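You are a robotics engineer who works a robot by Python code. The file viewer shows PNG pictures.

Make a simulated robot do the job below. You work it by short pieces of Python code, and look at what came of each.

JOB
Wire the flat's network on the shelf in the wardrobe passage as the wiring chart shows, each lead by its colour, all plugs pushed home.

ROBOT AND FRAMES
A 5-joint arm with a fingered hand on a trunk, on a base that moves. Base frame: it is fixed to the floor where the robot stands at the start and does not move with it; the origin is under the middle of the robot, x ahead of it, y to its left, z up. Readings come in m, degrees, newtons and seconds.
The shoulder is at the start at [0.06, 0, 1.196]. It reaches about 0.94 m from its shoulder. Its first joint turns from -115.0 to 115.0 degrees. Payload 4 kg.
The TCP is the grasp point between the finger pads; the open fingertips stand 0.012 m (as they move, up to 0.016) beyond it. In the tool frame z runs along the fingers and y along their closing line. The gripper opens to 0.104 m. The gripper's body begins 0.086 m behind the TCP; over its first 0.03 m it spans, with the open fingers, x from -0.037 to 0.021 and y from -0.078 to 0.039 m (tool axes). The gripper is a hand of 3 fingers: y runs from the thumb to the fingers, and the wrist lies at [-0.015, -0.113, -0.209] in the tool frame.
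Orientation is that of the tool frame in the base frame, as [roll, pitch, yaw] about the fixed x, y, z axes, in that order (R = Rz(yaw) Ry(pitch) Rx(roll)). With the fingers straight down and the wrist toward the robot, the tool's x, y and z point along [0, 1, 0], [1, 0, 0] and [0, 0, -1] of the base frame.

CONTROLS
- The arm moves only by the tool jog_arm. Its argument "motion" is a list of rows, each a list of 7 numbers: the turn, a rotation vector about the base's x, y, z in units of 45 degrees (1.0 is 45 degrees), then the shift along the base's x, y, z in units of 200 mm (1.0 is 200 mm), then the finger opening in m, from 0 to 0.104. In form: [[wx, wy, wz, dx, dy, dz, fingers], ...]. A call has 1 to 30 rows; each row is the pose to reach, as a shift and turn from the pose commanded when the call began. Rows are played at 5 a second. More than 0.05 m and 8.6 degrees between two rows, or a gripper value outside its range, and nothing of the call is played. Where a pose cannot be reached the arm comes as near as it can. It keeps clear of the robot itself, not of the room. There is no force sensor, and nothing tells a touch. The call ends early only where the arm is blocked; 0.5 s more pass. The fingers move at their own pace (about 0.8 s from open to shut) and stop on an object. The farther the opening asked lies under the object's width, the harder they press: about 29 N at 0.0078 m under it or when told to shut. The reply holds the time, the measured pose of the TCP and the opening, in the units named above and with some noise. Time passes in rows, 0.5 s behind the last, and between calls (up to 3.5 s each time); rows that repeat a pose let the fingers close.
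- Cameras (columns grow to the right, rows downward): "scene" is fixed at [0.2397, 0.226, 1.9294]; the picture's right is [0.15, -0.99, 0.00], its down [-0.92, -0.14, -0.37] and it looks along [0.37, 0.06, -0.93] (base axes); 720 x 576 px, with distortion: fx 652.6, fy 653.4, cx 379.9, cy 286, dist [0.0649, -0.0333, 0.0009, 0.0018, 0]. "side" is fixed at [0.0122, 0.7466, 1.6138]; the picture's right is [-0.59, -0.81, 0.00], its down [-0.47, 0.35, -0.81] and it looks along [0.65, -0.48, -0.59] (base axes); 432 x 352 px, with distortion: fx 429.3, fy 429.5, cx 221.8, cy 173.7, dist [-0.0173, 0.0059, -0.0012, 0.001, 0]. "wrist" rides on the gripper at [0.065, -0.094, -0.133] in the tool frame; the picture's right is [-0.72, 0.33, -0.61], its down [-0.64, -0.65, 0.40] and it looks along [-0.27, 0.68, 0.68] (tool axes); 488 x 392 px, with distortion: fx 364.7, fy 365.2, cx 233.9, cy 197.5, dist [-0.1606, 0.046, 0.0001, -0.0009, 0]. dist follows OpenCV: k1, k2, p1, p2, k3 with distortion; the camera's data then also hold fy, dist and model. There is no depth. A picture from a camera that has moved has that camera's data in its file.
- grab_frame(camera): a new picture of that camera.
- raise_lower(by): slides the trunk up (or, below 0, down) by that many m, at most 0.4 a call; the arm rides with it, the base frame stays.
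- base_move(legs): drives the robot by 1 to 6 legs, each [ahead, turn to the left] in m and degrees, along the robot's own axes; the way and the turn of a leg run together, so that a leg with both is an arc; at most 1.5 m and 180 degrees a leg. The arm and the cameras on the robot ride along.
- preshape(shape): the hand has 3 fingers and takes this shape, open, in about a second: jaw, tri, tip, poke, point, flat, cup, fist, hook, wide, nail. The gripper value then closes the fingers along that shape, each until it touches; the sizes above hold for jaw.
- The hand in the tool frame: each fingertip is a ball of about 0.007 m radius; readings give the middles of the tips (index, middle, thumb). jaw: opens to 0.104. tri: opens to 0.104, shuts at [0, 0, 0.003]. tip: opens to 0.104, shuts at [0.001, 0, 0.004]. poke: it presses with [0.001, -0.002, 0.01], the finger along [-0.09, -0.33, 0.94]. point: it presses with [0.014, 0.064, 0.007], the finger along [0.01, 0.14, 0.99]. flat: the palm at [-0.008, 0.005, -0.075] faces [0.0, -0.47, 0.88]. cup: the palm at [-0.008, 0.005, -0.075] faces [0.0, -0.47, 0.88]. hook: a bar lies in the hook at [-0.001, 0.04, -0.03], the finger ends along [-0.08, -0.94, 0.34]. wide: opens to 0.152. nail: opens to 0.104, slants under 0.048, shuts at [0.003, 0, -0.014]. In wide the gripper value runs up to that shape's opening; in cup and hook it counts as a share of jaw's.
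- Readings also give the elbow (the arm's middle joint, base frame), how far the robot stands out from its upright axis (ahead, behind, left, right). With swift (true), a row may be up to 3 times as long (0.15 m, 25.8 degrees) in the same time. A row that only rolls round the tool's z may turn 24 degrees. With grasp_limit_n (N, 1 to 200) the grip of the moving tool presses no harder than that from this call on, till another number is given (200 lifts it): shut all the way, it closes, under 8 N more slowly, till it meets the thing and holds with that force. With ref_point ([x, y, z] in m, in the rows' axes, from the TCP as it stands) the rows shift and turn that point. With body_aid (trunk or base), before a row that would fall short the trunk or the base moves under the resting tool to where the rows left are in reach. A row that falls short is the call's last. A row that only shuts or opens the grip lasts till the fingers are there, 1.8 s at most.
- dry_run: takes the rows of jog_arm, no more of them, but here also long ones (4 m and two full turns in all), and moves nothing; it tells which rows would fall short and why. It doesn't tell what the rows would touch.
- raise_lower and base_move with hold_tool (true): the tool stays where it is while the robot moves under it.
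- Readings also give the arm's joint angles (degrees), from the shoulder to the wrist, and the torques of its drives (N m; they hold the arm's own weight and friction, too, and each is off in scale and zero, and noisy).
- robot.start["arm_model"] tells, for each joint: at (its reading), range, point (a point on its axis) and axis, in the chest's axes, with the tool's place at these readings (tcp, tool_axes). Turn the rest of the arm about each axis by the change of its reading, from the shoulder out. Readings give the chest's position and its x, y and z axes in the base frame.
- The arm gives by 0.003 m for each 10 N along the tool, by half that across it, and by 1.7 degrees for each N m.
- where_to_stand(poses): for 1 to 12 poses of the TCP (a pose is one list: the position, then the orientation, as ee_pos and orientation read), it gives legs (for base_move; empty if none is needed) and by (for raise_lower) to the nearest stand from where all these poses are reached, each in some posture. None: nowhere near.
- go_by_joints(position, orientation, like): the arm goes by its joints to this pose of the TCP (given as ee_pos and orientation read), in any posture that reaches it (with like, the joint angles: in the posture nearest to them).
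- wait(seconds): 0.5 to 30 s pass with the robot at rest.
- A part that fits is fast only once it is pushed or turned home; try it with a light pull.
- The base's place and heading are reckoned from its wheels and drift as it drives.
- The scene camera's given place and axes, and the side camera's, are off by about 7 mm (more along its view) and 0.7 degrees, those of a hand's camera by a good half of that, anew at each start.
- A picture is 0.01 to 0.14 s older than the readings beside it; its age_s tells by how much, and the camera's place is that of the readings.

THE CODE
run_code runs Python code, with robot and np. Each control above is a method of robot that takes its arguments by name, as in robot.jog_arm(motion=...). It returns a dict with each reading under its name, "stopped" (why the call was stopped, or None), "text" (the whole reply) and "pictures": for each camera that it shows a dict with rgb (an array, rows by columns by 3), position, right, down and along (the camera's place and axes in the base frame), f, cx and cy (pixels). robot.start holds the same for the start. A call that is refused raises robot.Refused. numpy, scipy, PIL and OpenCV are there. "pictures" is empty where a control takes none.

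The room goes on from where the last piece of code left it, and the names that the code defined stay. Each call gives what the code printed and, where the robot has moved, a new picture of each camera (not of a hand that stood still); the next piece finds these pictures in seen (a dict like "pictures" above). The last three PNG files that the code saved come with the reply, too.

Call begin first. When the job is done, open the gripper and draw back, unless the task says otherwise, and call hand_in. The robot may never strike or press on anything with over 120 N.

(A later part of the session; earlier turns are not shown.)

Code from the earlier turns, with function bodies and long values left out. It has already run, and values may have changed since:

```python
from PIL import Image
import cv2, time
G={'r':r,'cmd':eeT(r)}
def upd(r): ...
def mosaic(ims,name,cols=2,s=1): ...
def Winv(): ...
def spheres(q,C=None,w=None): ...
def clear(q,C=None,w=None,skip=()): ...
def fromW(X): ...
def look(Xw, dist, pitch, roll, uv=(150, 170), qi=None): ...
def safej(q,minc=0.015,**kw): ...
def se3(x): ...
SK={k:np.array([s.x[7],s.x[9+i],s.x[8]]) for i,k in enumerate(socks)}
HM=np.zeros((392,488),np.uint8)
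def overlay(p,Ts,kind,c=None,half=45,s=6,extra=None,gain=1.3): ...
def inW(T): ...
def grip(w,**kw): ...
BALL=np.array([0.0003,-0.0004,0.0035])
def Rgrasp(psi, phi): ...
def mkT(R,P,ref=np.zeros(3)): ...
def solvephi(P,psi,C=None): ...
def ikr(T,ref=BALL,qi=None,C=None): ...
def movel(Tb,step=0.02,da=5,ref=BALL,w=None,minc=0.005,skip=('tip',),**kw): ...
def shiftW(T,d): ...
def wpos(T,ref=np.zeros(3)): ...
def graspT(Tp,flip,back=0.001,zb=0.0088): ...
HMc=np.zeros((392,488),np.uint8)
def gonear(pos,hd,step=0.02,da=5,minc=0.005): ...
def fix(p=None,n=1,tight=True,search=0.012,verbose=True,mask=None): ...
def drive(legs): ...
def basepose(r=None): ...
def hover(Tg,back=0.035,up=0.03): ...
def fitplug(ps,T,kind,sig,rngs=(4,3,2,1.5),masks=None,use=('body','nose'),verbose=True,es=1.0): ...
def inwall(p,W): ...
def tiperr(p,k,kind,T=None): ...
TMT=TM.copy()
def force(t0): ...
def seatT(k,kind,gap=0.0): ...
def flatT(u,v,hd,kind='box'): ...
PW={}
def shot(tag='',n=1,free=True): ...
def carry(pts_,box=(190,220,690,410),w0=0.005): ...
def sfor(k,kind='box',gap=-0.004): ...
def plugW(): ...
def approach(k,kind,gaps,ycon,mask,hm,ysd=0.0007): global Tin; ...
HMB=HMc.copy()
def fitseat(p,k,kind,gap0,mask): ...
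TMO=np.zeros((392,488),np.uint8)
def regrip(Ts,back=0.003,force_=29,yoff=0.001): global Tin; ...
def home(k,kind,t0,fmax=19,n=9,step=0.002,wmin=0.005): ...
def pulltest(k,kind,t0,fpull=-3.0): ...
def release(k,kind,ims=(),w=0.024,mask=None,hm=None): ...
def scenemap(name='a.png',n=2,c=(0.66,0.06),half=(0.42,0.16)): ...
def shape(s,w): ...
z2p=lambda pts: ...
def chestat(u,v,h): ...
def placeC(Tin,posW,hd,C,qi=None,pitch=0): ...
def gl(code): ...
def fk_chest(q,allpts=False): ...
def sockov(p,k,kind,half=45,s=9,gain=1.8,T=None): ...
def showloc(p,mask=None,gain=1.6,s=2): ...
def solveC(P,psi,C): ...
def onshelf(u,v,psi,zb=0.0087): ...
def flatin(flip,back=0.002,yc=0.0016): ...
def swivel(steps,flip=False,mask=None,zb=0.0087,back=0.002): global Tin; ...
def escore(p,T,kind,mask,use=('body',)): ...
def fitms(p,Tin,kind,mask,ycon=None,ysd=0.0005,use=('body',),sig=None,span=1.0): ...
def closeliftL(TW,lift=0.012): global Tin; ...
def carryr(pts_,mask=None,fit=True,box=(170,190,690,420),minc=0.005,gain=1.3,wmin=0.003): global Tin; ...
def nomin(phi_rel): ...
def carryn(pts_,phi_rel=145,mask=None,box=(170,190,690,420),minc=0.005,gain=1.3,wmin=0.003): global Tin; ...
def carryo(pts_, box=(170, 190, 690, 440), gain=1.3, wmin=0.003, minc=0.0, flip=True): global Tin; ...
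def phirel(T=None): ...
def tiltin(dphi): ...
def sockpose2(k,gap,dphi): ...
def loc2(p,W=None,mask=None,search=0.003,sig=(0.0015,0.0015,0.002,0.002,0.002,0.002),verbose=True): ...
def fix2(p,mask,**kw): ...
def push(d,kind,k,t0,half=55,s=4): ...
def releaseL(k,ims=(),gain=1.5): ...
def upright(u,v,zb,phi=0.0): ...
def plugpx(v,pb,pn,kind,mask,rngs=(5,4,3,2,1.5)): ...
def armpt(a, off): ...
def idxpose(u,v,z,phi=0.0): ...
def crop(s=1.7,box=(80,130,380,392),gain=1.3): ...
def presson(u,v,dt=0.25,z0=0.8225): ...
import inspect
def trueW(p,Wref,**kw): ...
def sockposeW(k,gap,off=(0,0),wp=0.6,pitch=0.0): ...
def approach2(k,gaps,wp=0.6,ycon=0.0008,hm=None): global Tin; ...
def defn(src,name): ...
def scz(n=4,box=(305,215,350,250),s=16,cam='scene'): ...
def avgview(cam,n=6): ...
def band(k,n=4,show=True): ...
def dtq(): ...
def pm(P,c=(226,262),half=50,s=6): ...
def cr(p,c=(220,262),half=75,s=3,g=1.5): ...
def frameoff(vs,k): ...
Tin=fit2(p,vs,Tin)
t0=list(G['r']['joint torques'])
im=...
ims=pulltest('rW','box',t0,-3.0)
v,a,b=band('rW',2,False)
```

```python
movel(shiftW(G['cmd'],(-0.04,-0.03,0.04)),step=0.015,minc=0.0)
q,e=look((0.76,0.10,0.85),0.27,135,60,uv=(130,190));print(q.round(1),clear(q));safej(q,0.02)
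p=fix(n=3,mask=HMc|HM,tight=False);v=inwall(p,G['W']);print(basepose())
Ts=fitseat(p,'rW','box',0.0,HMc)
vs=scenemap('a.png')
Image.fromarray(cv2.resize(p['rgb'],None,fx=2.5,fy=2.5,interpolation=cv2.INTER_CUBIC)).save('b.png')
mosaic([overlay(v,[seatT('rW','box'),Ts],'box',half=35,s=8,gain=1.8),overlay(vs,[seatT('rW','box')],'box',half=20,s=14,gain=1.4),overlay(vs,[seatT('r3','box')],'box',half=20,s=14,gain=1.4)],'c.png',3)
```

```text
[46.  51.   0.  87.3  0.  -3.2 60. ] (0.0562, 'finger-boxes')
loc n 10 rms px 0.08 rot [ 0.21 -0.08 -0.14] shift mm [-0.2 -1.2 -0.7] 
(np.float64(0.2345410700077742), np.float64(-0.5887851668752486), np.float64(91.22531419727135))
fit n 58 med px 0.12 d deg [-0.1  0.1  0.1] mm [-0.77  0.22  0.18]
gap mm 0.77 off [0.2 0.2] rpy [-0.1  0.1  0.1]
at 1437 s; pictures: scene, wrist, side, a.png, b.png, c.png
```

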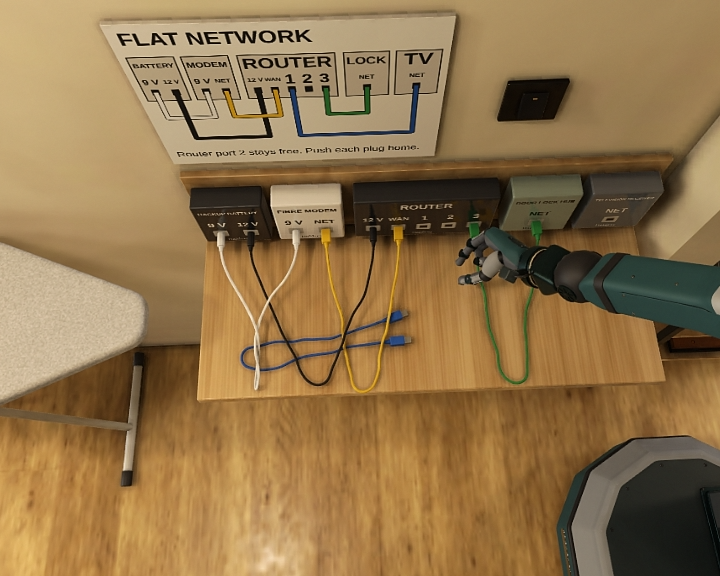

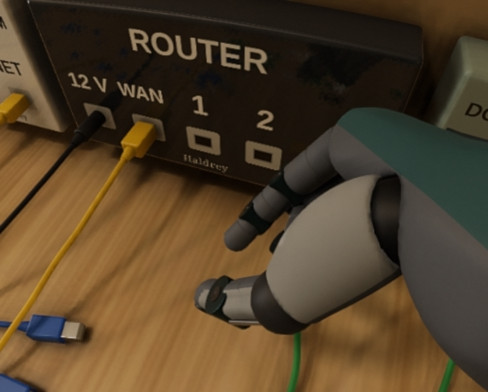

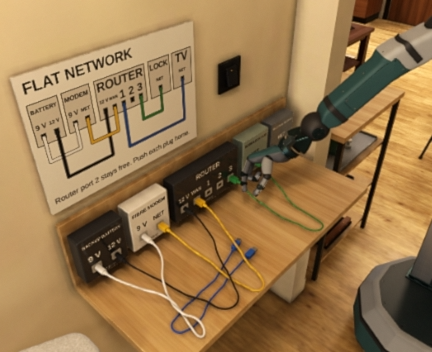

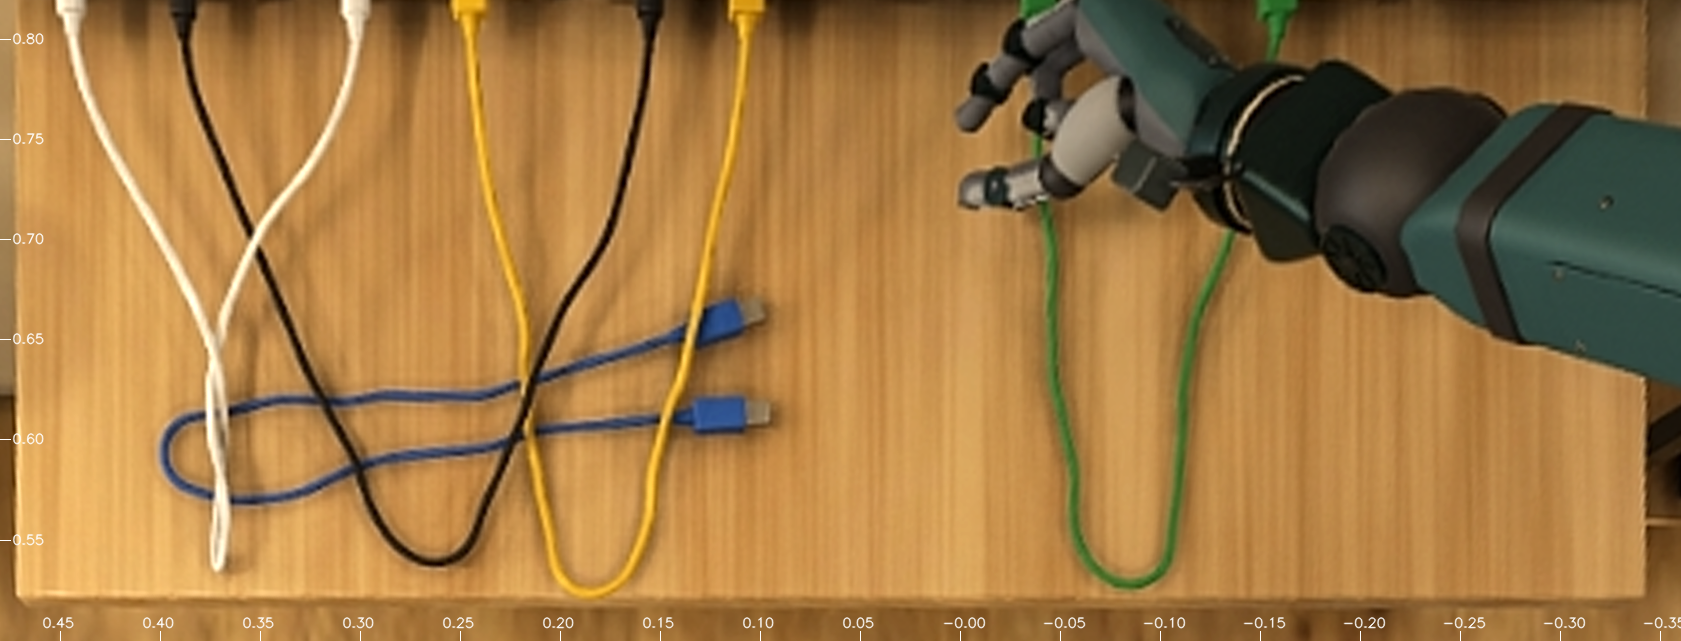

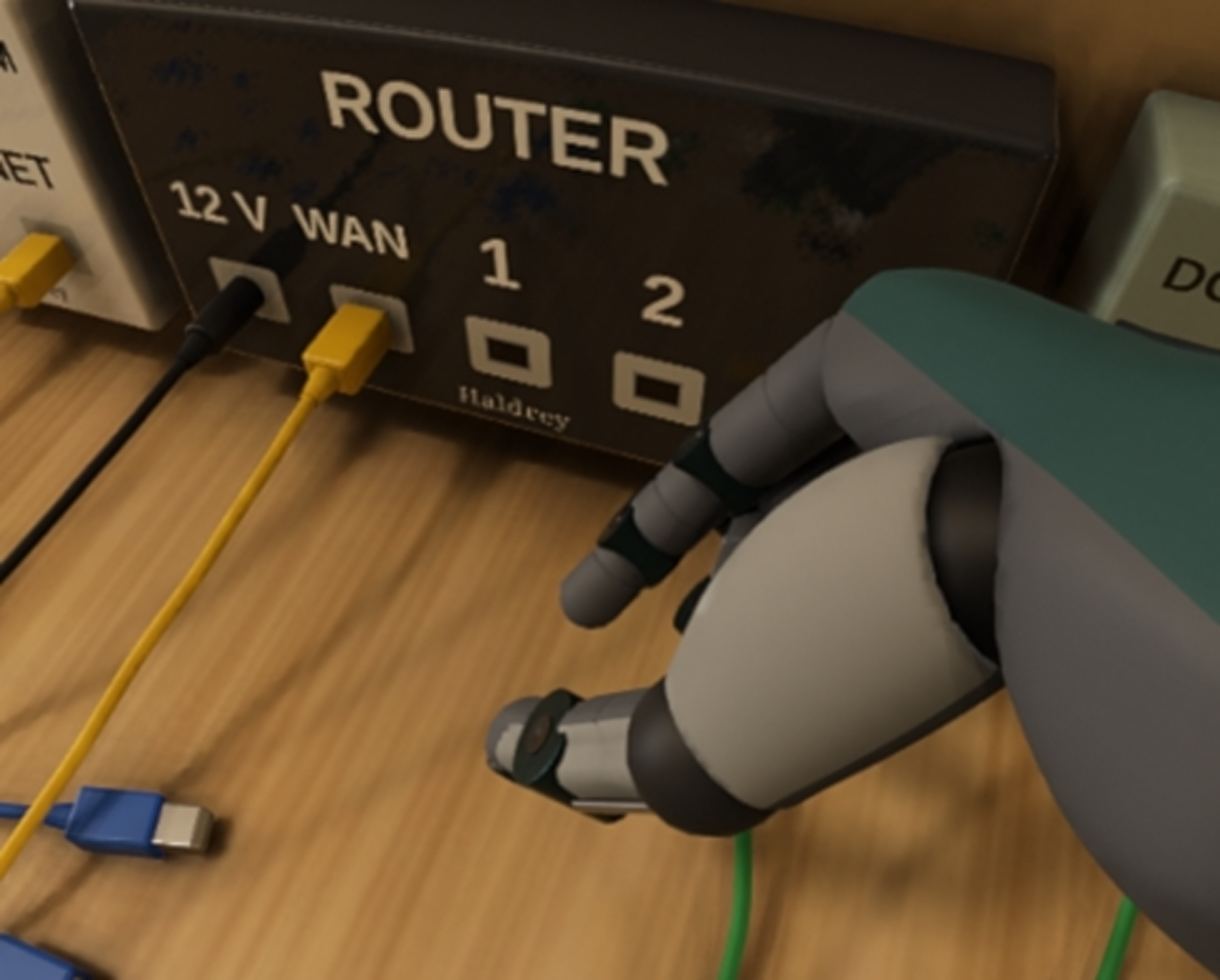

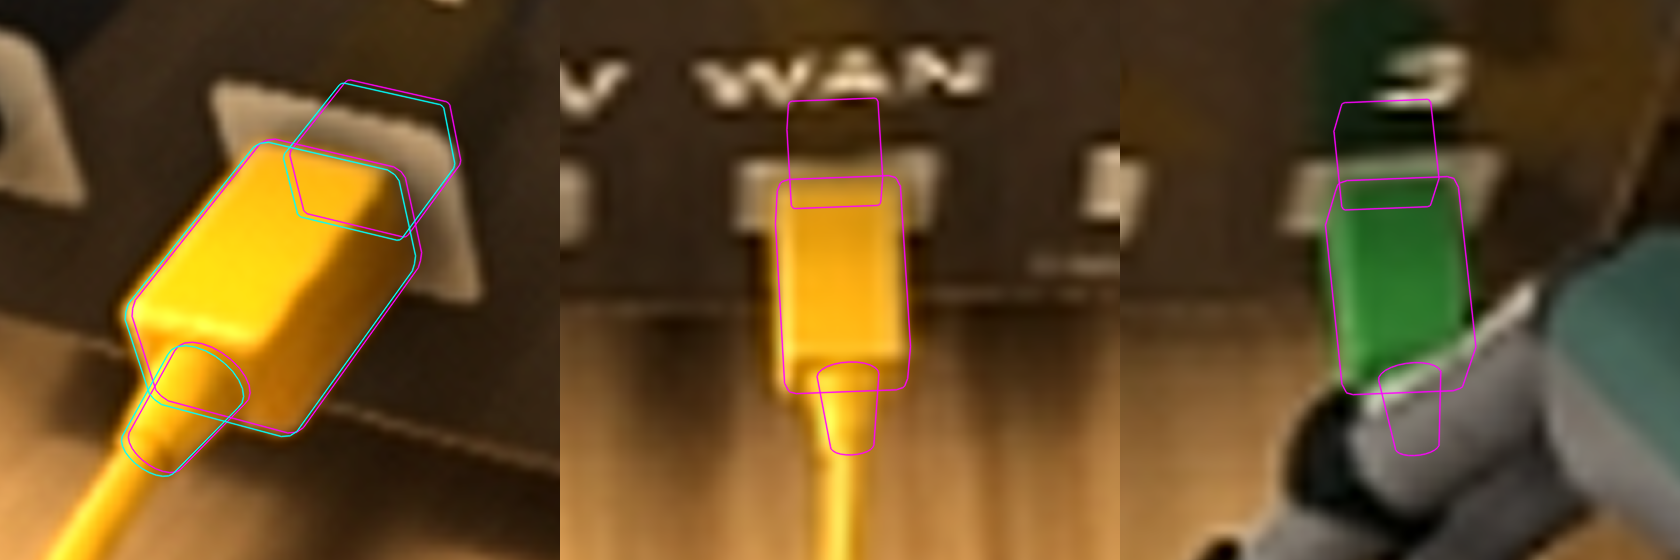

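```python
drive([[-0.03,0]])
q,e=look((0.70,0.08,0.83),0.27,140,60,uv=(130,230));print(q.round(1),clear(q));safej(q,0.02)
p=fix(n=2,mask=HMc|HM,tight=False);v=inwall(p,G['W']);print(basepose())
out=[]
for nm,T0 in(('b1',flatT(0.6575,0.123,-72,'box')),('b2',flatT(0.611,0.121,-86,'box'))):
    PW[nm]=fitplug(v,T0,'box',[1e-4,0.005,0.1,0.003,0.003,0.0001],masks=[HMc],rngs=(5,4,3,2,1.5));print(inW(G['W']@PW[nm]));out.append(overlay(v,[PW[nm]],'box',half=50,s=5,gain=1.3))
mosaic(out,'a.png',2)
for k,base in(('tv',-0.90),('tv',-0.95)):
    C=chestat(0.24,base,91.2);P=fromW(SK[k]-np.array([0.018,0,0]));phi=solvephi(P,180,C);T=mkT(Rgrasp(180,phi),P,BALL);qq,M,ep,eo=ikr(T,qi=[42,65,0,60,0,0,-60],C=C)
    Wi=Winv();print(round(phi,1),qq.round(1),clear(qq,C,skip=('tip',)))
    print([(n,(Wi[:3,:3]@c+Wi[:3,3]).round(3).tolist(),r) for c,r,n in spheres(qq,C,None) if (Wi[:3,:3]@c+Wi[:3,3])[0]>0.5 and (Wi[:3,:3]@c+Wi[:3,3])[1]<-0.3])
```

```text
base [ 0.2347 -0.6194 91.2656]
[43.1 50.7  0.  84.4  0.   4.9 60. ] (0.0813, 'palm-boxes')
loc n 10 rms px 0.08 rot [-0.11  0.02 -0.01] shift mm [0.2 1.3 0.4] 
(np.float64(0.23454121481676687), np.float64(-0.6210398851929512), np.float64(91.2747961939548))
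fit n 75 med px 0.17 d deg [ 0.  -0.  -1.1] mm [ 0.47 -0.27 -0.  ]
uvz [0.6574 0.1225 0.8062] rpy [  0.   -0.  -73.1]
fit n 75 med px 0.16 d deg [ 0.  -0.  -0.8] mm [-1.67  0.45 -0.  ]
uvz [0.6113 0.1227 0.8062] rpy [  0.   -0.  -86.8]
-44.1 [ 43.9  64.    0.   67.1   0.   -6.2 -58.2] (-0.033, 'fore-rack')
[('elbow', [0.502, -0.555, 1.206], 0.065), ('elbow', [0.516, -0.539, 1.197], 0.065), ('elbow', [0.531, -0.523, 1.187], 0.065), ('fore', [0.531, -0.523, 1.187], 0.055), ('fore', [0.556, -0.496, 1.155], 0.055), ('fore', [0.581, -0.469, 1.124], 0.055), ('fore', [0.605, -0.443, 1.092], 0.055), ('fore', [0.63, -0.416, 1.06], 0.055), ('fore', [0.655, -0.389, 1.029], 0.055), ('wrist', [0.655, -0.389, 1.029], 0.05), ('wrist', [0.662, -0.381, 1.021], 0.05), ('wrist', [0.67, -0.372, 1.013], 0.05), ('wrist', [0.678, -0.364, 1.005], 0.05), ('wrist', [0.686, -0.356, 0.997], 0.05), ('wrist', [0.694, -0.347, 0.988], 0.05), ('cam', [0.65, -0.37, 0.918], 0.03), ('palm', [0.712, -0.316, 0.96], 0.04), ('palm', [0.741, -0.311, 0.918], 0.025), ('thumb', [0.762, -0.301, 0.897], 0.014)]
-40.2 [ 41.7  72.1   0.   48.6   0.    6.9 -54.5] (-0.0406, 'fore-rack')
[('elbow', [0.501, -0.582, 1.172], 0.065), ('elbow', [0.517, -0.565, 1.166], 0.065), ('elbow', [0.532, -0.547, 1.161], 0.065), ('fore', [0.532, -0.547, 1.161], 0.055), ('fore', [0.559, -0.515, 1.136], 0.055), ('fore', [0.586, -0.484, 1.112], 0.055), ('fore', [0.613, -0.452, 1.087], 0.055), ('fore', [0.639, -0.421, 1.062], 0.055), ('fore', [0.666, -0.389, 1.038], 0.055), ('wrist', [0.666, -0.389, 1.038], 0.05), ('wrist', [0.674, -0.381, 1.029], 0.05), ('wrist', [0.681, -0.372, 1.021], 0.05), ('wrist', [0.688, -0.364, 1.012], 0.05), ('wrist', [0.695, -0.356, 1.004], 0.05), ('wrist', [0.702, -0.347, 0.995], 0.05), ('cam', [0.654, -0.37, 0.928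], 0.03), ('palm', [0.718, -0.316, 0.965], 0.04), ('palm', [0.744, -0.311, 0.922], 0.025), ('thumb', [0.764, -0.301, 0.899], 0.014)]
at 1440 s; pictures: scene, wrist, side, a.png
```

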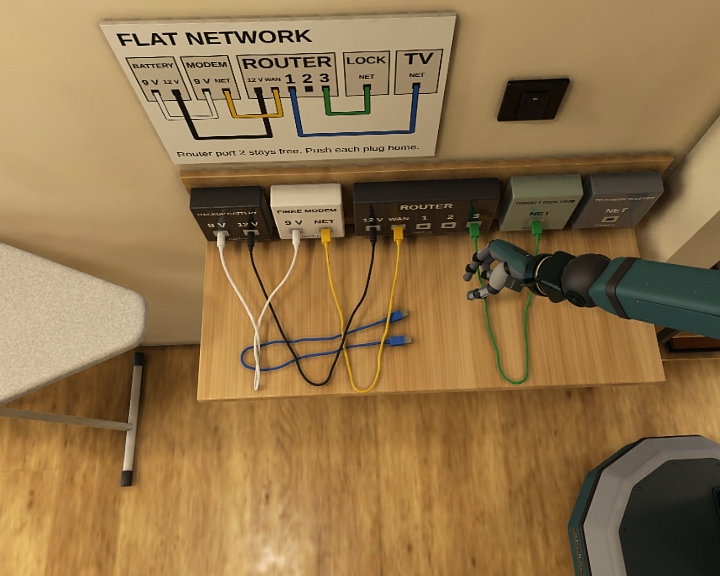

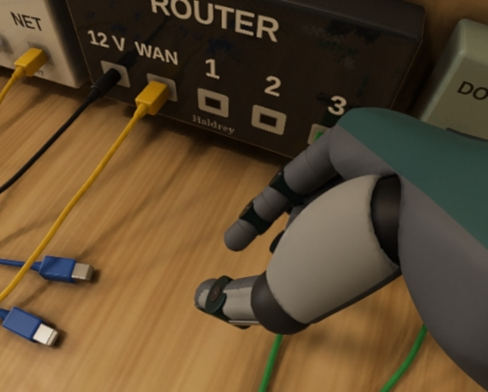

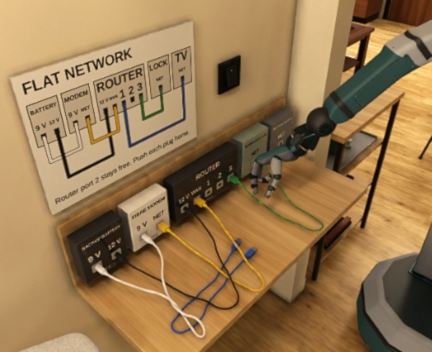

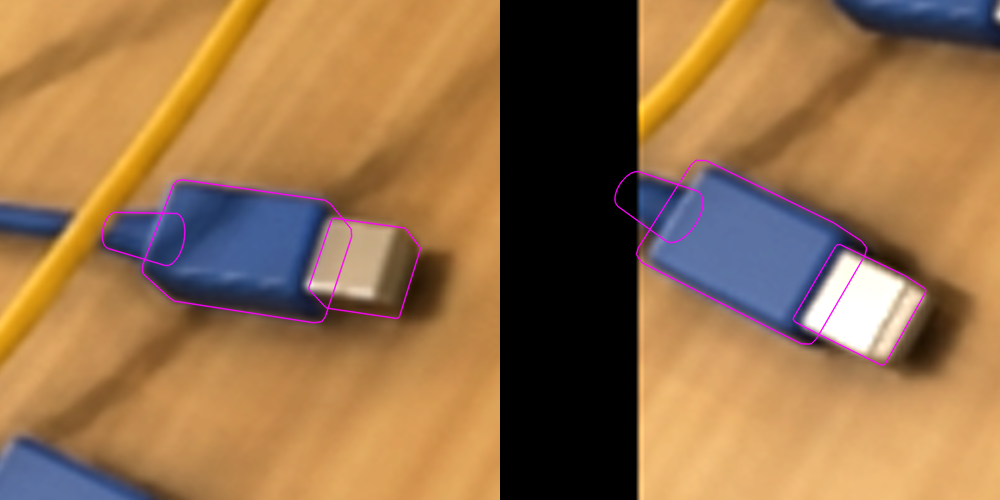

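```python
TW=PW['b1'];grip(0.026,grasp_limit_n=4)
Tg,phi=graspT(G['W']@TW,True,0.006,0.011);print(phi)
Th=hover(Tg,0.035,0.045);qh,M,ep,eo=ikr(Th);print(clear(qh),wpos(M,BALL));qa,_,_,_=ikr(shiftW(Th,(0,0,0.04)));safej(qa,0.01);movel(M,minc=-0.01)
ims=[]
for bk,zb in((-0.009,0.028),(0.002,0.016)):
    Tg,phi=graspT(G['W']@TW,True,bk,zb);movel(Tg,step=0.007,minc=-0.02);p=fix2(shot('fix',2),HMc,search=0.005);v=inwall(p,G['W'])
    T2=fitplug(v,TW,'box',[1e-4,0.005,0.03,0.001,0.001,0.0005],masks=[TMO],use=('body',),rngs=(3,2,1.5));print(inW(G['W']@T2),G['r']['joint torques']);ims.append(overlay(v,[TW,T2],'box',half=70,s=4,gain=1.5))
mosaic(ims,'a.png',3)
```

```text
37.26949002527311
(0.049, 'tip-shelf') [0.6658 0.0947 0.856 ]
loc2 n 18 med px 0.07 rot [-0.33 -0.01  0.03] shift mm [ 0.4  0.2 -0.2]
fit n 44 med px 0.09 d deg [ 0.  -0.   0.4] mm [ 0.3   0.31 -0.06]
uvz [0.6578 0.1223 0.8062] rpy [  0.   -0.  -72.7] [-0.45, -24.12, 0.22, -6.66, -0.04, -0.8, 0.01]
loc2 n 15 med px 0.12 rot [ 0.1  -0.01  0.01] shift mm [-0.7 -0.7  0.8]
fit n 41 med px 0.17 d deg [-0. -0.  1.] mm [-0.05  0.4   0.06]
uvz [0.6578 0.1226 0.8063] rpy [ -0.   -0.  -72.1] [-0.47, -24.09, 0.17, -7.0, 0.04, -0.78, -0.05]
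at 1446 s; pictures: scene, wrist, side, a.png
```

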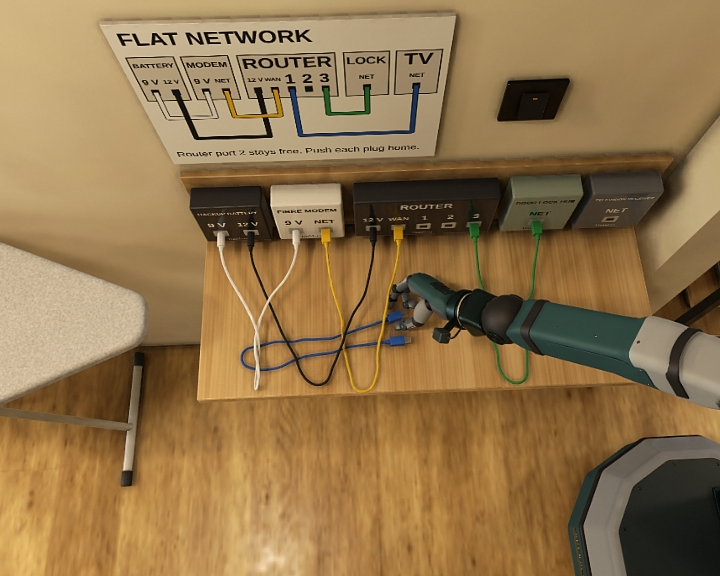

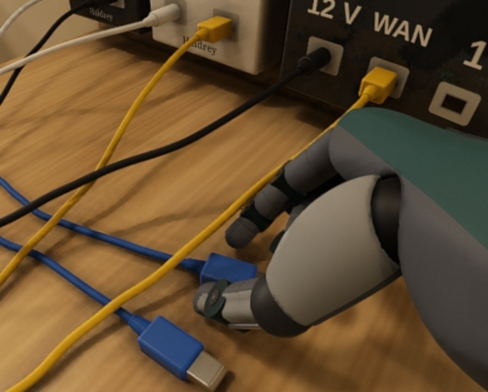

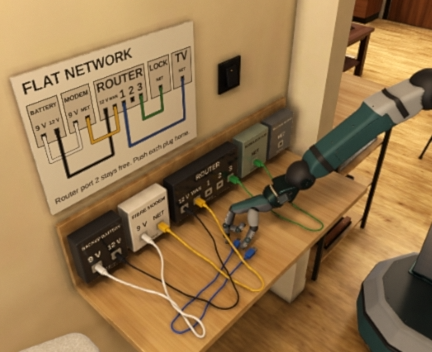

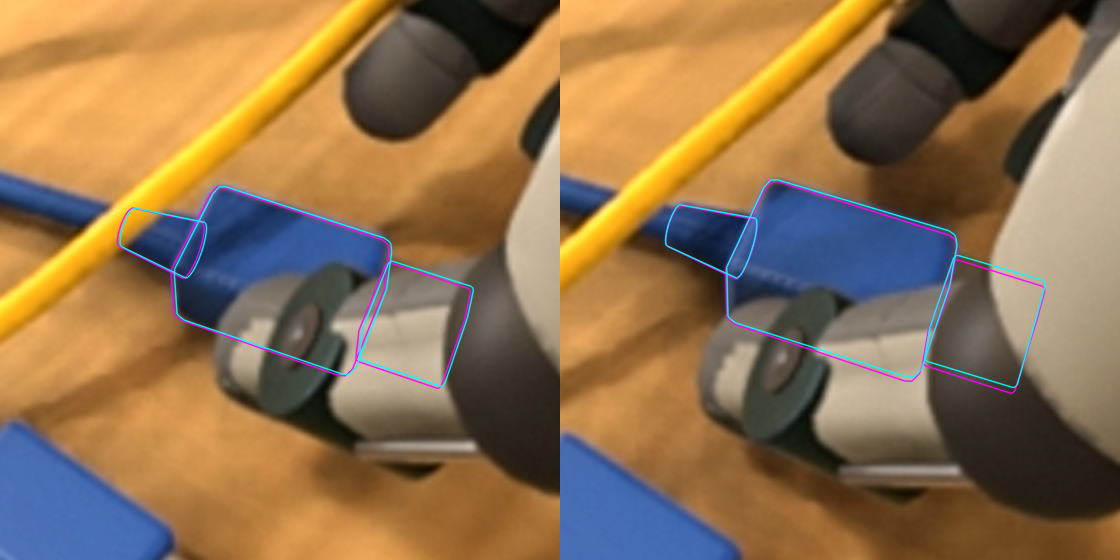

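```python
tq=np.array(G['r']['joint torques']);TW=T2
for zb in(0.0097,0.0085):
    Tg,phi=graspT(G['W']@TW,True,0.0065,zb);movel(Tg,step=0.004,minc=-0.02);print(zb,dtq())
grip(0.0,grasp_limit_n=4);upd(robot.wait(seconds=0.7));print(G['r']['width'],G['r']['fingertips'][::2],dtq())
swivel([(0.665,0.098,-72),(0.68,0.068,-60),(0.70,0.056,-42),(0.72,0.052,-24),(0.732,0.052,-9),(0.737,0.052,3)],True,TMT,0.0087,0.0065);print(dtq())
```

```text
0.0097 [-0.32  0.5   0.04 -0.02 -0.09  0.04  0.05]
0.0085 [-0.91  2.17  0.03  0.92 -0.01  0.46 -0.03]
0.0044 [[0.0006, 0.0109, 0.0053], [0.001, -0.015, 0.0038]] [ 0.47  2.11  0.25  1.22 -0.02  0.38 -0.06]
(0.665, 0.098, -72) phi 33.1 w 0.0042 [[0.0002, 0.0108, 0.0042], [0.001, -0.015, 0.0038]] -20.1
inhand n 44 med 0.12 d deg [ 0.1 -2.  -0.6] mm [-1.15 -1.15 -2.9 ] | centre [-7.1  0.   5.1] axis [-0.818 -0.01  -0.575] phi_rel -144.9
    uvz [0.6671 0.093  0.8033] rpy [  0.1  -2.  -72.6]
LOST
[ 1.43  3.99  0.16  2.17 -0.05  0.8  -0.14]
at 1451 s; pictures: scene, wrist, side, a.png
```

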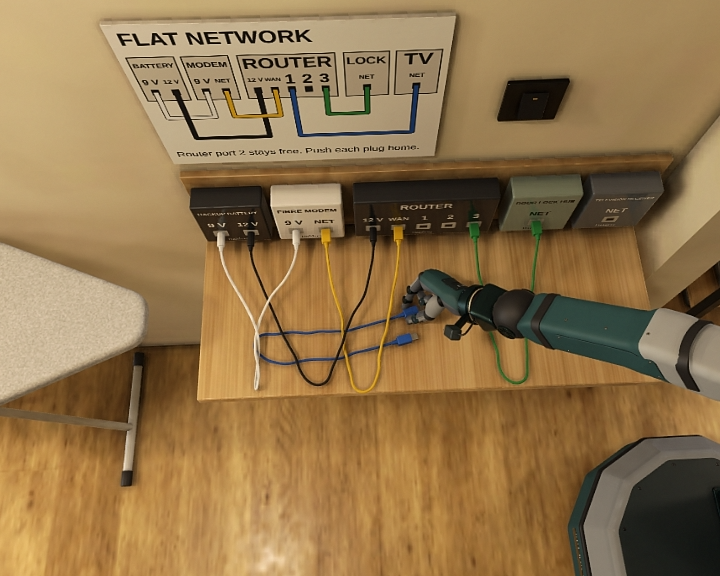

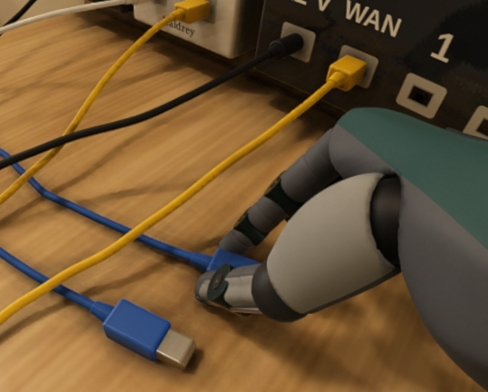

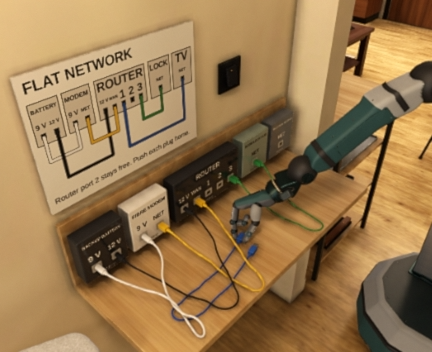

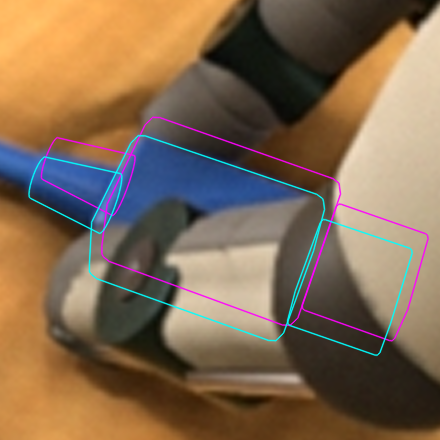

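```python
for uu,vv,hd in((0.672,0.082,-67),(0.680,0.066,-61)):
    T,phi=onshelf(uu,vv,180+hd,0.0105);movel(T,step=0.006,da=3,minc=-0.02);print(round(phi,1),G['r']['width'],dtq())
grip(0.026);movel(shiftW(G['cmd'],(0,0,0.012)),step=0.006,minc=-0.02)
p=fix2(shot('fix',2),HMc,search=0.005);v=inwall(p,G['W']);vs=avgview('scene',3)
T0=flatT(0.683,0.061,-63,'box')
TW=fitplug(v,T0,'box',[1e-4,0.005,0.1,0.003,0.003,0.0003],masks=[TMO],use=('body',),rngs=(6,5,4,3,2,1.5));print(inW(G['W']@TW))
mosaic([overlay(v,[T0,TW],'box',half=60,s=5,gain=1.5),overlay(vs,[T0,TW],'box',half=30,s=10,gain=1.3)],'a.png',2)
```

```text
25.8 0.0041 [ 0.26  0.92  0.23  0.5  -0.01  0.2   0.04]
18.7 0.0041 [ 0.56  1.98  0.35  0.17  0.04  0.4  -0.06]
loc2 n 18 med px 0.03 rot [-0.01  0.    0.11] shift mm [-0.3  0.4 -0.1]
fit n 32 med px 0.08 d deg [ 0.   0.  -6.6] mm [-0.34 -2.28 -0.02]
uvz [0.6808 0.0603 0.8062] rpy [ -0.    0.  -69.6]
at 1456 s; pictures: scene, wrist, side, a.png
```

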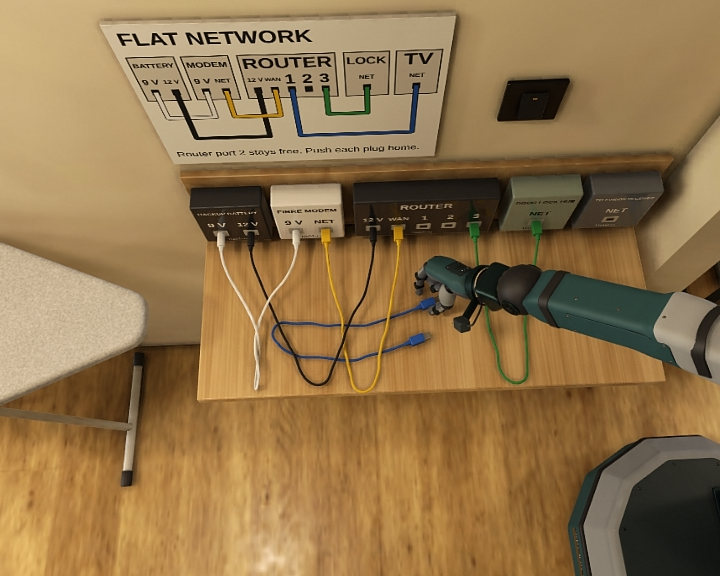

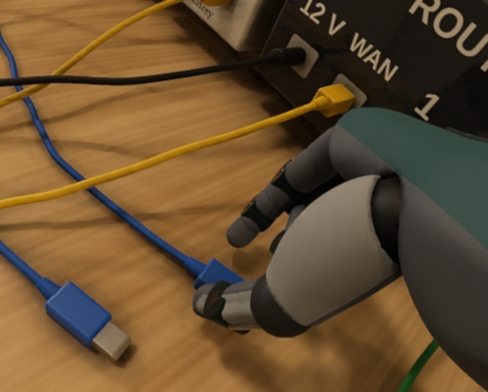

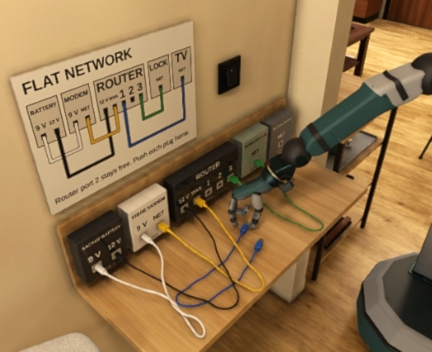

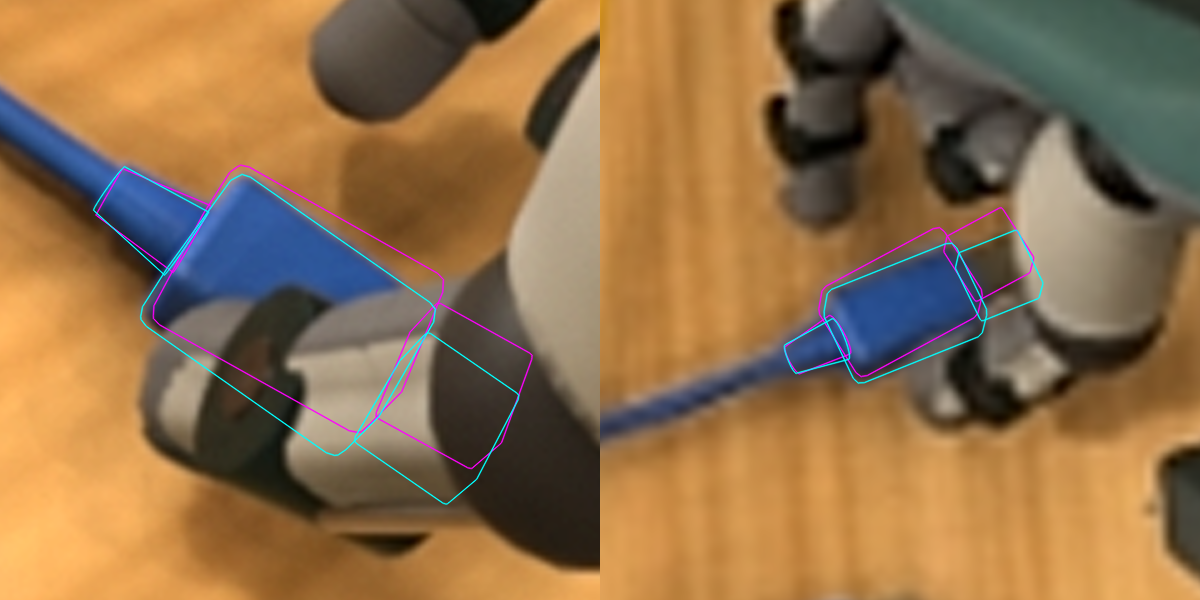

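```python
c=(TW@np.array([-0.0065,0,0,1]))[:3]
for zb in(0.018,0.011,0.0088):
    T,phi=onshelf(c[0],c[1],180-66,zb);movel(T,step=0.005,da=3,minc=-0.02)
    if zb==0.018:tq=np.array(G['r']['joint torques'])
    print(zb,round(phi,1),dtq())
grip(0.0,grasp_limit_n=4);upd(robot.wait(seconds=0.7));print(G['r']['width'],G['r']['fingertips'][::2],dtq())
defn(inspect.getsource(swivel).replace("<0.006","<0.003"),'swv')
swivel([(0.69,0.060,-50),(0.705,0.055,-35),(0.72,0.052,-20)],True,TMT,0.0087,0.0065);print(dtq())
```

```text
0.018 23.6 [0. 0. 0. 0. 0. 0. 0.]
0.011 23.6 [-0.52 -0.01 -0.42  0.26  0.07 -0.15  0.08]
0.0088 23.6 [-0.84  0.76 -0.51  0.41  0.06 -0.02  0.05]
0.0124 [[0.0, 0.0128, 0.0041], [0.0004, -0.0138, 0.0026]] [-0.03  0.23 -0.4   0.83  0.04  0.05  0.06]
(0.69, 0.06, -50) phi 9.0 w 0.0124 [[0.0, 0.0128, 0.0041], [0.0004, -0.0138, 0.0026]] -23.54
inhand n 40 med 0.14 d deg [ 0.1  1.2 -0.8] mm [ 0.53 -0.5  -1.15] | centre [-7.2  0.7  6. ] axis [-0.991 -0.014 -0.135] phi_rel -172.2
    uvz [0.6954 0.0553 0.8051] rpy [  0.1   1.2 -50.8]
(0.705, 0.055, -35) phi -2.6 w 0.0124 [[0.0, 0.0128, 0.0041], [0.0004, -0.0138, 0.0026]] -23.07
inhand n 42 med 0.15 d deg [-0.  -1.1 -0.6] mm [ 0.9  -0.42 -0.9 ] | centre [-6.9  0.8  7.2] axis [-1.    -0.011  0.026] phi_rel 178.5
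    uvz [0.7117 0.0517 0.8054] rpy [ -0.   -1.1 -35.6]
(0.72, 0.052, -20) phi -14.6 w 0.0143 [[0.001, 0.012, 0.0026], [0.0009, -0.0133, 0.0027]] -23.12
inhand n 39 med 0.14 d deg [-0.1 -0.7 -0.5] mm [ 1.25 -0.55 -1.36] | centre [-6.2  0.7  9.1] axis [-0.971 -0.009  0.241] phi_rel 166.1
    uvz [0.7276 0.0503 0.8049] rpy [ -0.1  -0.7 -20.5]
[ 0.02 -0.04 -0.43  0.8   0.05  0.17  0.02]
at 1466 s; pictures: scene, wrist, side, a.png
```

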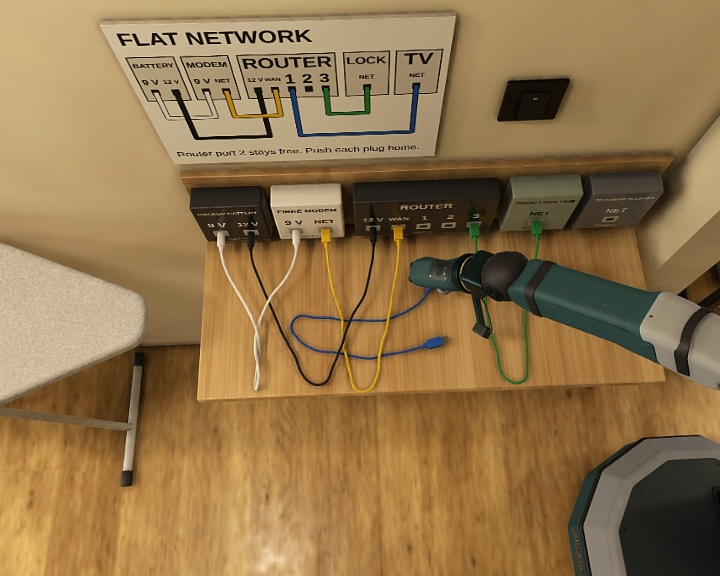

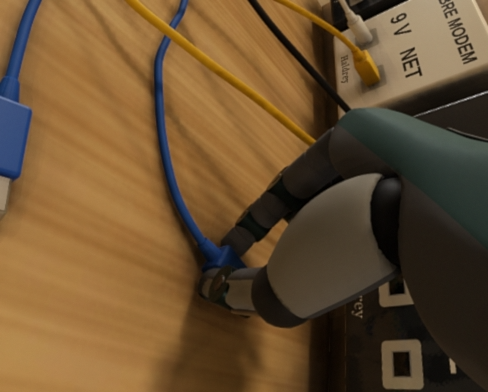

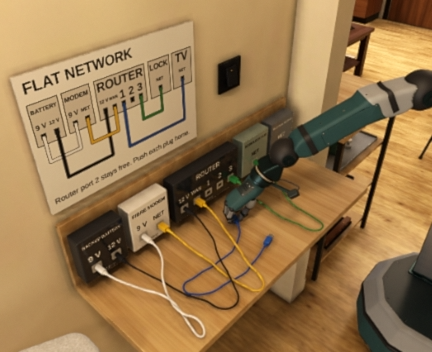

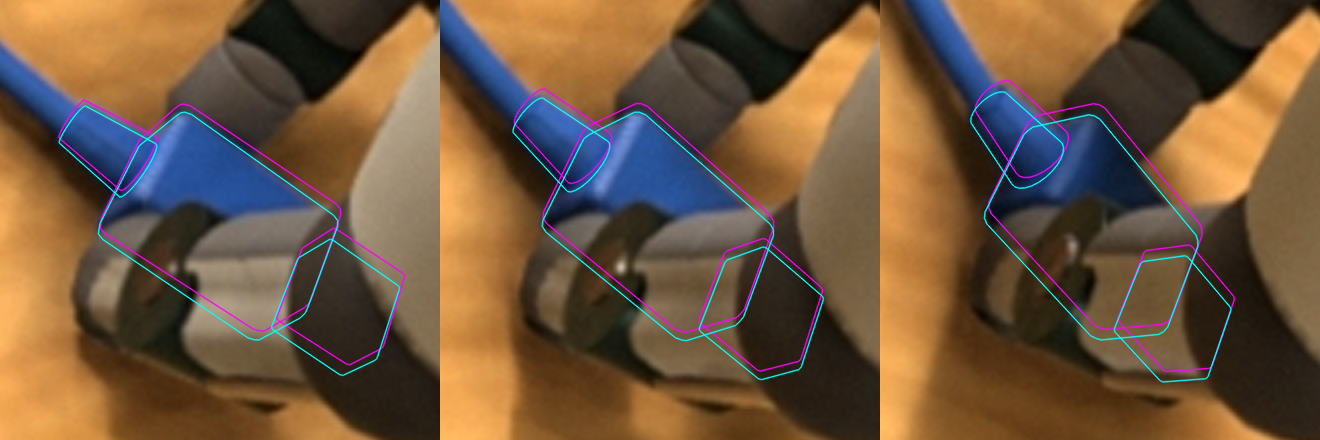

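```python
swivel([(0.730,0.052,-8),(0.735,0.053,1),(0.737,0.054,6)],True,TMT,0.0078,0.0075);print(dtq(),clear(G['r']['joint angles'],skip=('tip',)))
im0=np.array(Image.open('a.png'))
grip(0.0,grasp_limit_n=22);upd(robot.wait(seconds=0.5));print(G['r']['width'],G['r']['fingertips'][::2]);T0=Tin.copy()
movel(shiftW(G['cmd'],(0,0,0.025)),step=0.006,minc=-0.02);print(G['r']['width'])
gonear((0.748,0.062,0.865),0,step=0.008,minc=-0.02)
p=fix2(shot('push',3),HMB,search=0.004);print(G['r']['width'],G['r']['fingertips'][::2]);vs=avgview('scene',4)
Tin=fitms(p,Tin,'box',TMT,ycon=None,span=0.8);Tin=fit2(p,vs,Tin);tiperr(p,'r1','box')
mosaic(show2(p,vs,'r1'),'b.png',2);sfor('r1')
```

```text
(0.73, 0.052, -8) phi -26.1 w 0.0144 [[0.001, 0.012, 0.0026], [0.0009, -0.0133, 0.0027]] -21.31
inhand n 38 med 0.11 d deg [-0.1 -2.  -0.4] mm [ 0.7  -0.43 -1.33] | centre [-5.8  0.8  9.7] axis [-0.913 -0.007  0.407] phi_rel 156.0
    uvz [0.7383 0.052  0.8049] rpy [-0.1 -2.  -8.4]
(0.735, 0.053, 1) phi -37.5 w 0.0142 [[0.001, 0.012, 0.0026], [-0.0003, -0.0134, 0.0026]] -21.34
inhand n 36 med 0.13 d deg [ 0.4 -2.6 -0.2] mm [ 1.17 -0.35 -0.78] | centre [-5.2  0.8 10.6] axis [-0.82  -0.004  0.572] phi_rel 145.1
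    uvz [0.7436 0.0544 0.8055] rpy [ 0.4 -2.6  0.8]
(0.737, 0.054, 6) phi -46.0 w 0.0117 [[0.001, 0.0112, 0.0027], [0.0008, -0.012, 0.0033]] -22.0
inhand n 37 med 0.22 d deg [ 0.8 -1.8 -0.4] mm [ 0.94 -0.27 -0.75] | centre [-3.9  0.9 11.2] axis [-0.717 -0.008  0.697] phi_rel 135.8
    uvz [0.7453 0.0562 0.8055] rpy [ 0.8 -1.8  5.6]
[-0.07  1.08 -0.48  1.52  0.07  0.25  0.07] (0.0241, 'finger-shelf')
0.0091 [[0.0012, 0.01, 0.0032], [0.0012, -0.0113, 0.0016]]
0.0092
plug at uvz [0.748 0.062 0.865] rpy [1.6 1.9 3.3] (0.0612, 'tip-shelf')
loc2 n 13 med px 0.05 rot [ 0.13  0.03 -0.01] shift mm [ 0.5 -0.5  0.1]
0.0092 [[0.0013, 0.0113, 0.0035], [0.0025, -0.0118, 0.0029]]
ycon 0.0005 scores [31, 29, 29, 27, 26, 25, 24, 22, 6] centre [-2.4  0.6 11.7] axis [-0.643 -0.012  0.766] phi_rel 130.0
fit2 n 54/18 med 0.11/0.29 centre [-1.8 -0.3 10.7] axis [-0.632 -0.016  0.775] phi_rel 129.2
tip-socket mm (u,v,z) [-39.15  -1.38  -5.22] rpy [3.2 8.5 2.8]
drive 0.128 mis now -7.0 D 0.564 margin 0.006
at 1477 s; pictures: scene, wrist, side, a.png, b.png
```

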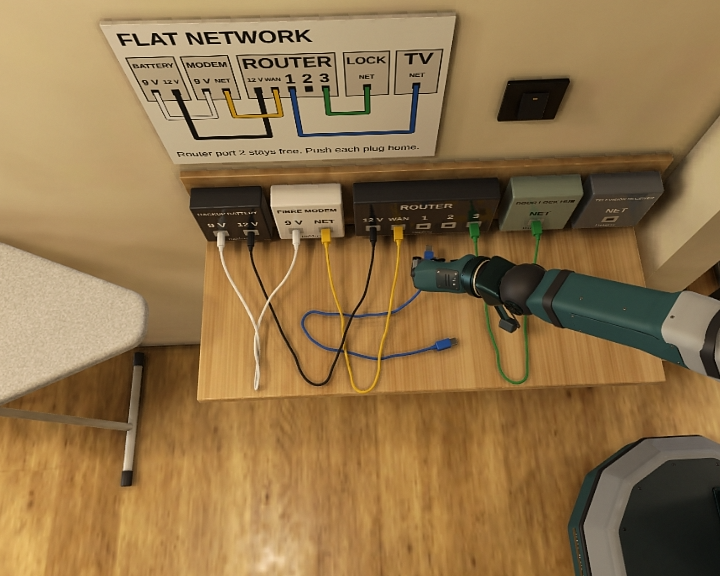

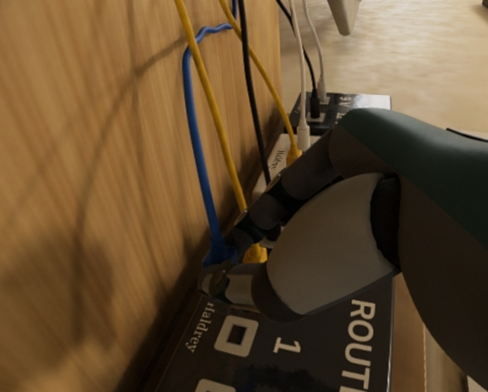

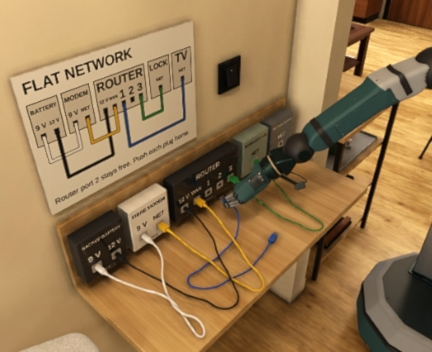

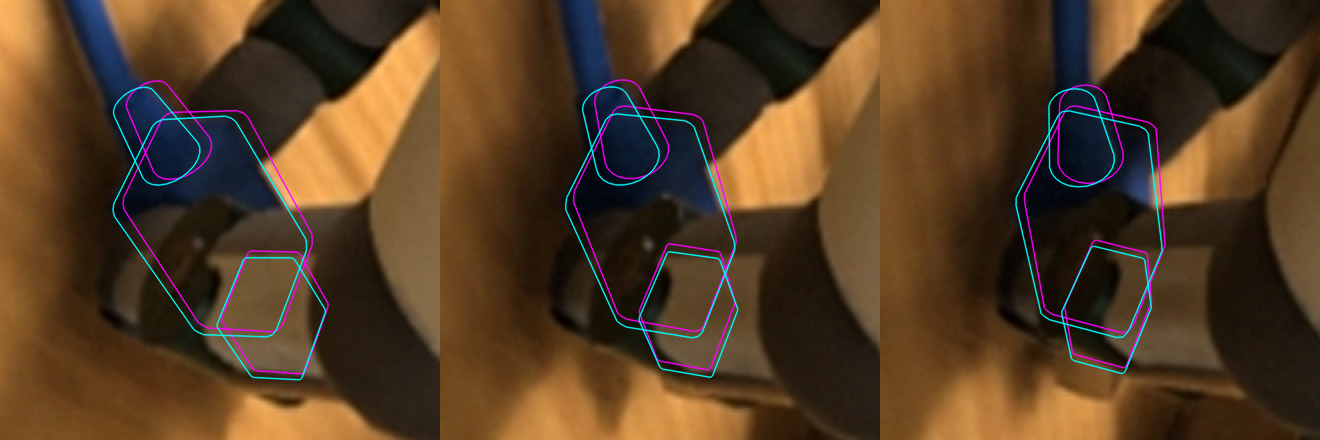

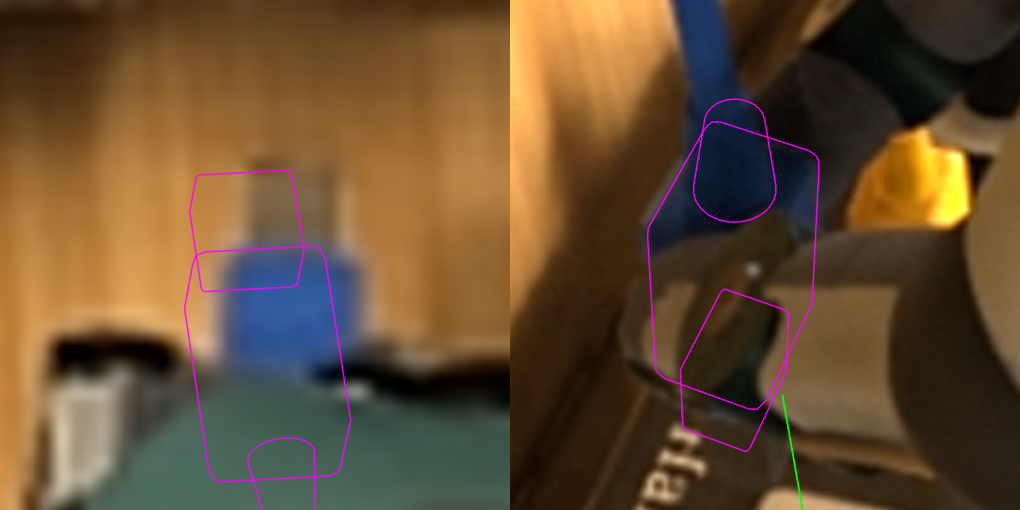

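```python
def blueen(p,k=260):
    a=cv2.GaussianBlur(p['rgb'].astype(np.float32),(0,0),0.5);c=(a[...,2]-a[...,0])/(a[...,2]+a[...,0]+12);g=np.sqrt(a.mean(2))*9
    q=dict(p);q['rgb']=np.dstack([g,g,(c+0.45)*k]).clip(0,255).astype(np.uint8);return q
pb=blueen(p);vb=blueen(vs,200)
def pivot(T,yaw,pitch):
    c=np.linalg.inv(T)@np.r_[BALL,1];A=np.eye(4);A[:3,3]=c[:3];return T@A@se3(np.array([0,np.radians(pitch),np.radians(yaw),0,0,0]))@np.linalg.inv(A)
res=[]
for yaw in(-6,-10):
    for pit in(0,-6,-12):
        T=fit2(pb,vb,pivot(Tin,yaw,pit),sig=(0.04,0.15,0.1,0.003,0.003,0.003));res.append(T);tiperr(p,'r1','box',T)
mosaic(show2(p,vs,'r1',res[4])+[sockov(pb,'r1','box',half=51,s=5,gain=1.0,T=res[4])],'a.png',3)
```

```text
fit2 n 54/29 med 0.15/0.20 centre [-1.2 -2.3 10.5] axis [-0.655 -0.148  0.741] phi_rel 131.5
tip-socket mm (u,v,z) [-39.54  -6.73  -4.57] rpy [ 1.4  6.2 -4.8]
fit2 n 68/30 med 0.27/0.32 centre [-1.9 -1.7  9. ] axis [-0.733 -0.19   0.653] phi_rel 138.3
tip-socket mm (u,v,z) [-40.04  -7.29   0.  ] rpy [ 3.1 -0.5 -7.3]
fit2 n 68/31 med 0.26/0.29 centre [-1.9 -1.6  9. ] axis [-0.734 -0.189  0.653] phi_rel 138.3
tip-socket mm (u,v,z) [-39.99  -7.19   0.  ] rpy [ 3.4 -0.5 -7.2]
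fit2 n 59/28 med 0.15/0.20 centre [-1.1 -2.  10.4] axis [-0.654 -0.164  0.738] phi_rel 131.5
tip-socket mm (u,v,z) [-39.72  -6.91  -4.47] rpy [ 1.1  6.2 -5.8]
fit2 n 74/29 med 0.23/0.35 centre [-1.6 -2.1  8.4] axis [-0.731 -0.202  0.652] phi_rel 138.3
tip-socket mm (u,v,z) [-40.68  -8.01   0.21] rpy [ 2.5 -0.4 -8. ]
fit2 n 74/29 med 0.24/0.33 centre [-1.6 -2.1  8.4] axis [-0.732 -0.201  0.651] phi_rel 138.4
tip-socket mm (u,v,z) [-40.64  -7.97   0.25] rpy [ 2.7 -0.5 -7.9]
at 1477 s; pictures: a.png
```

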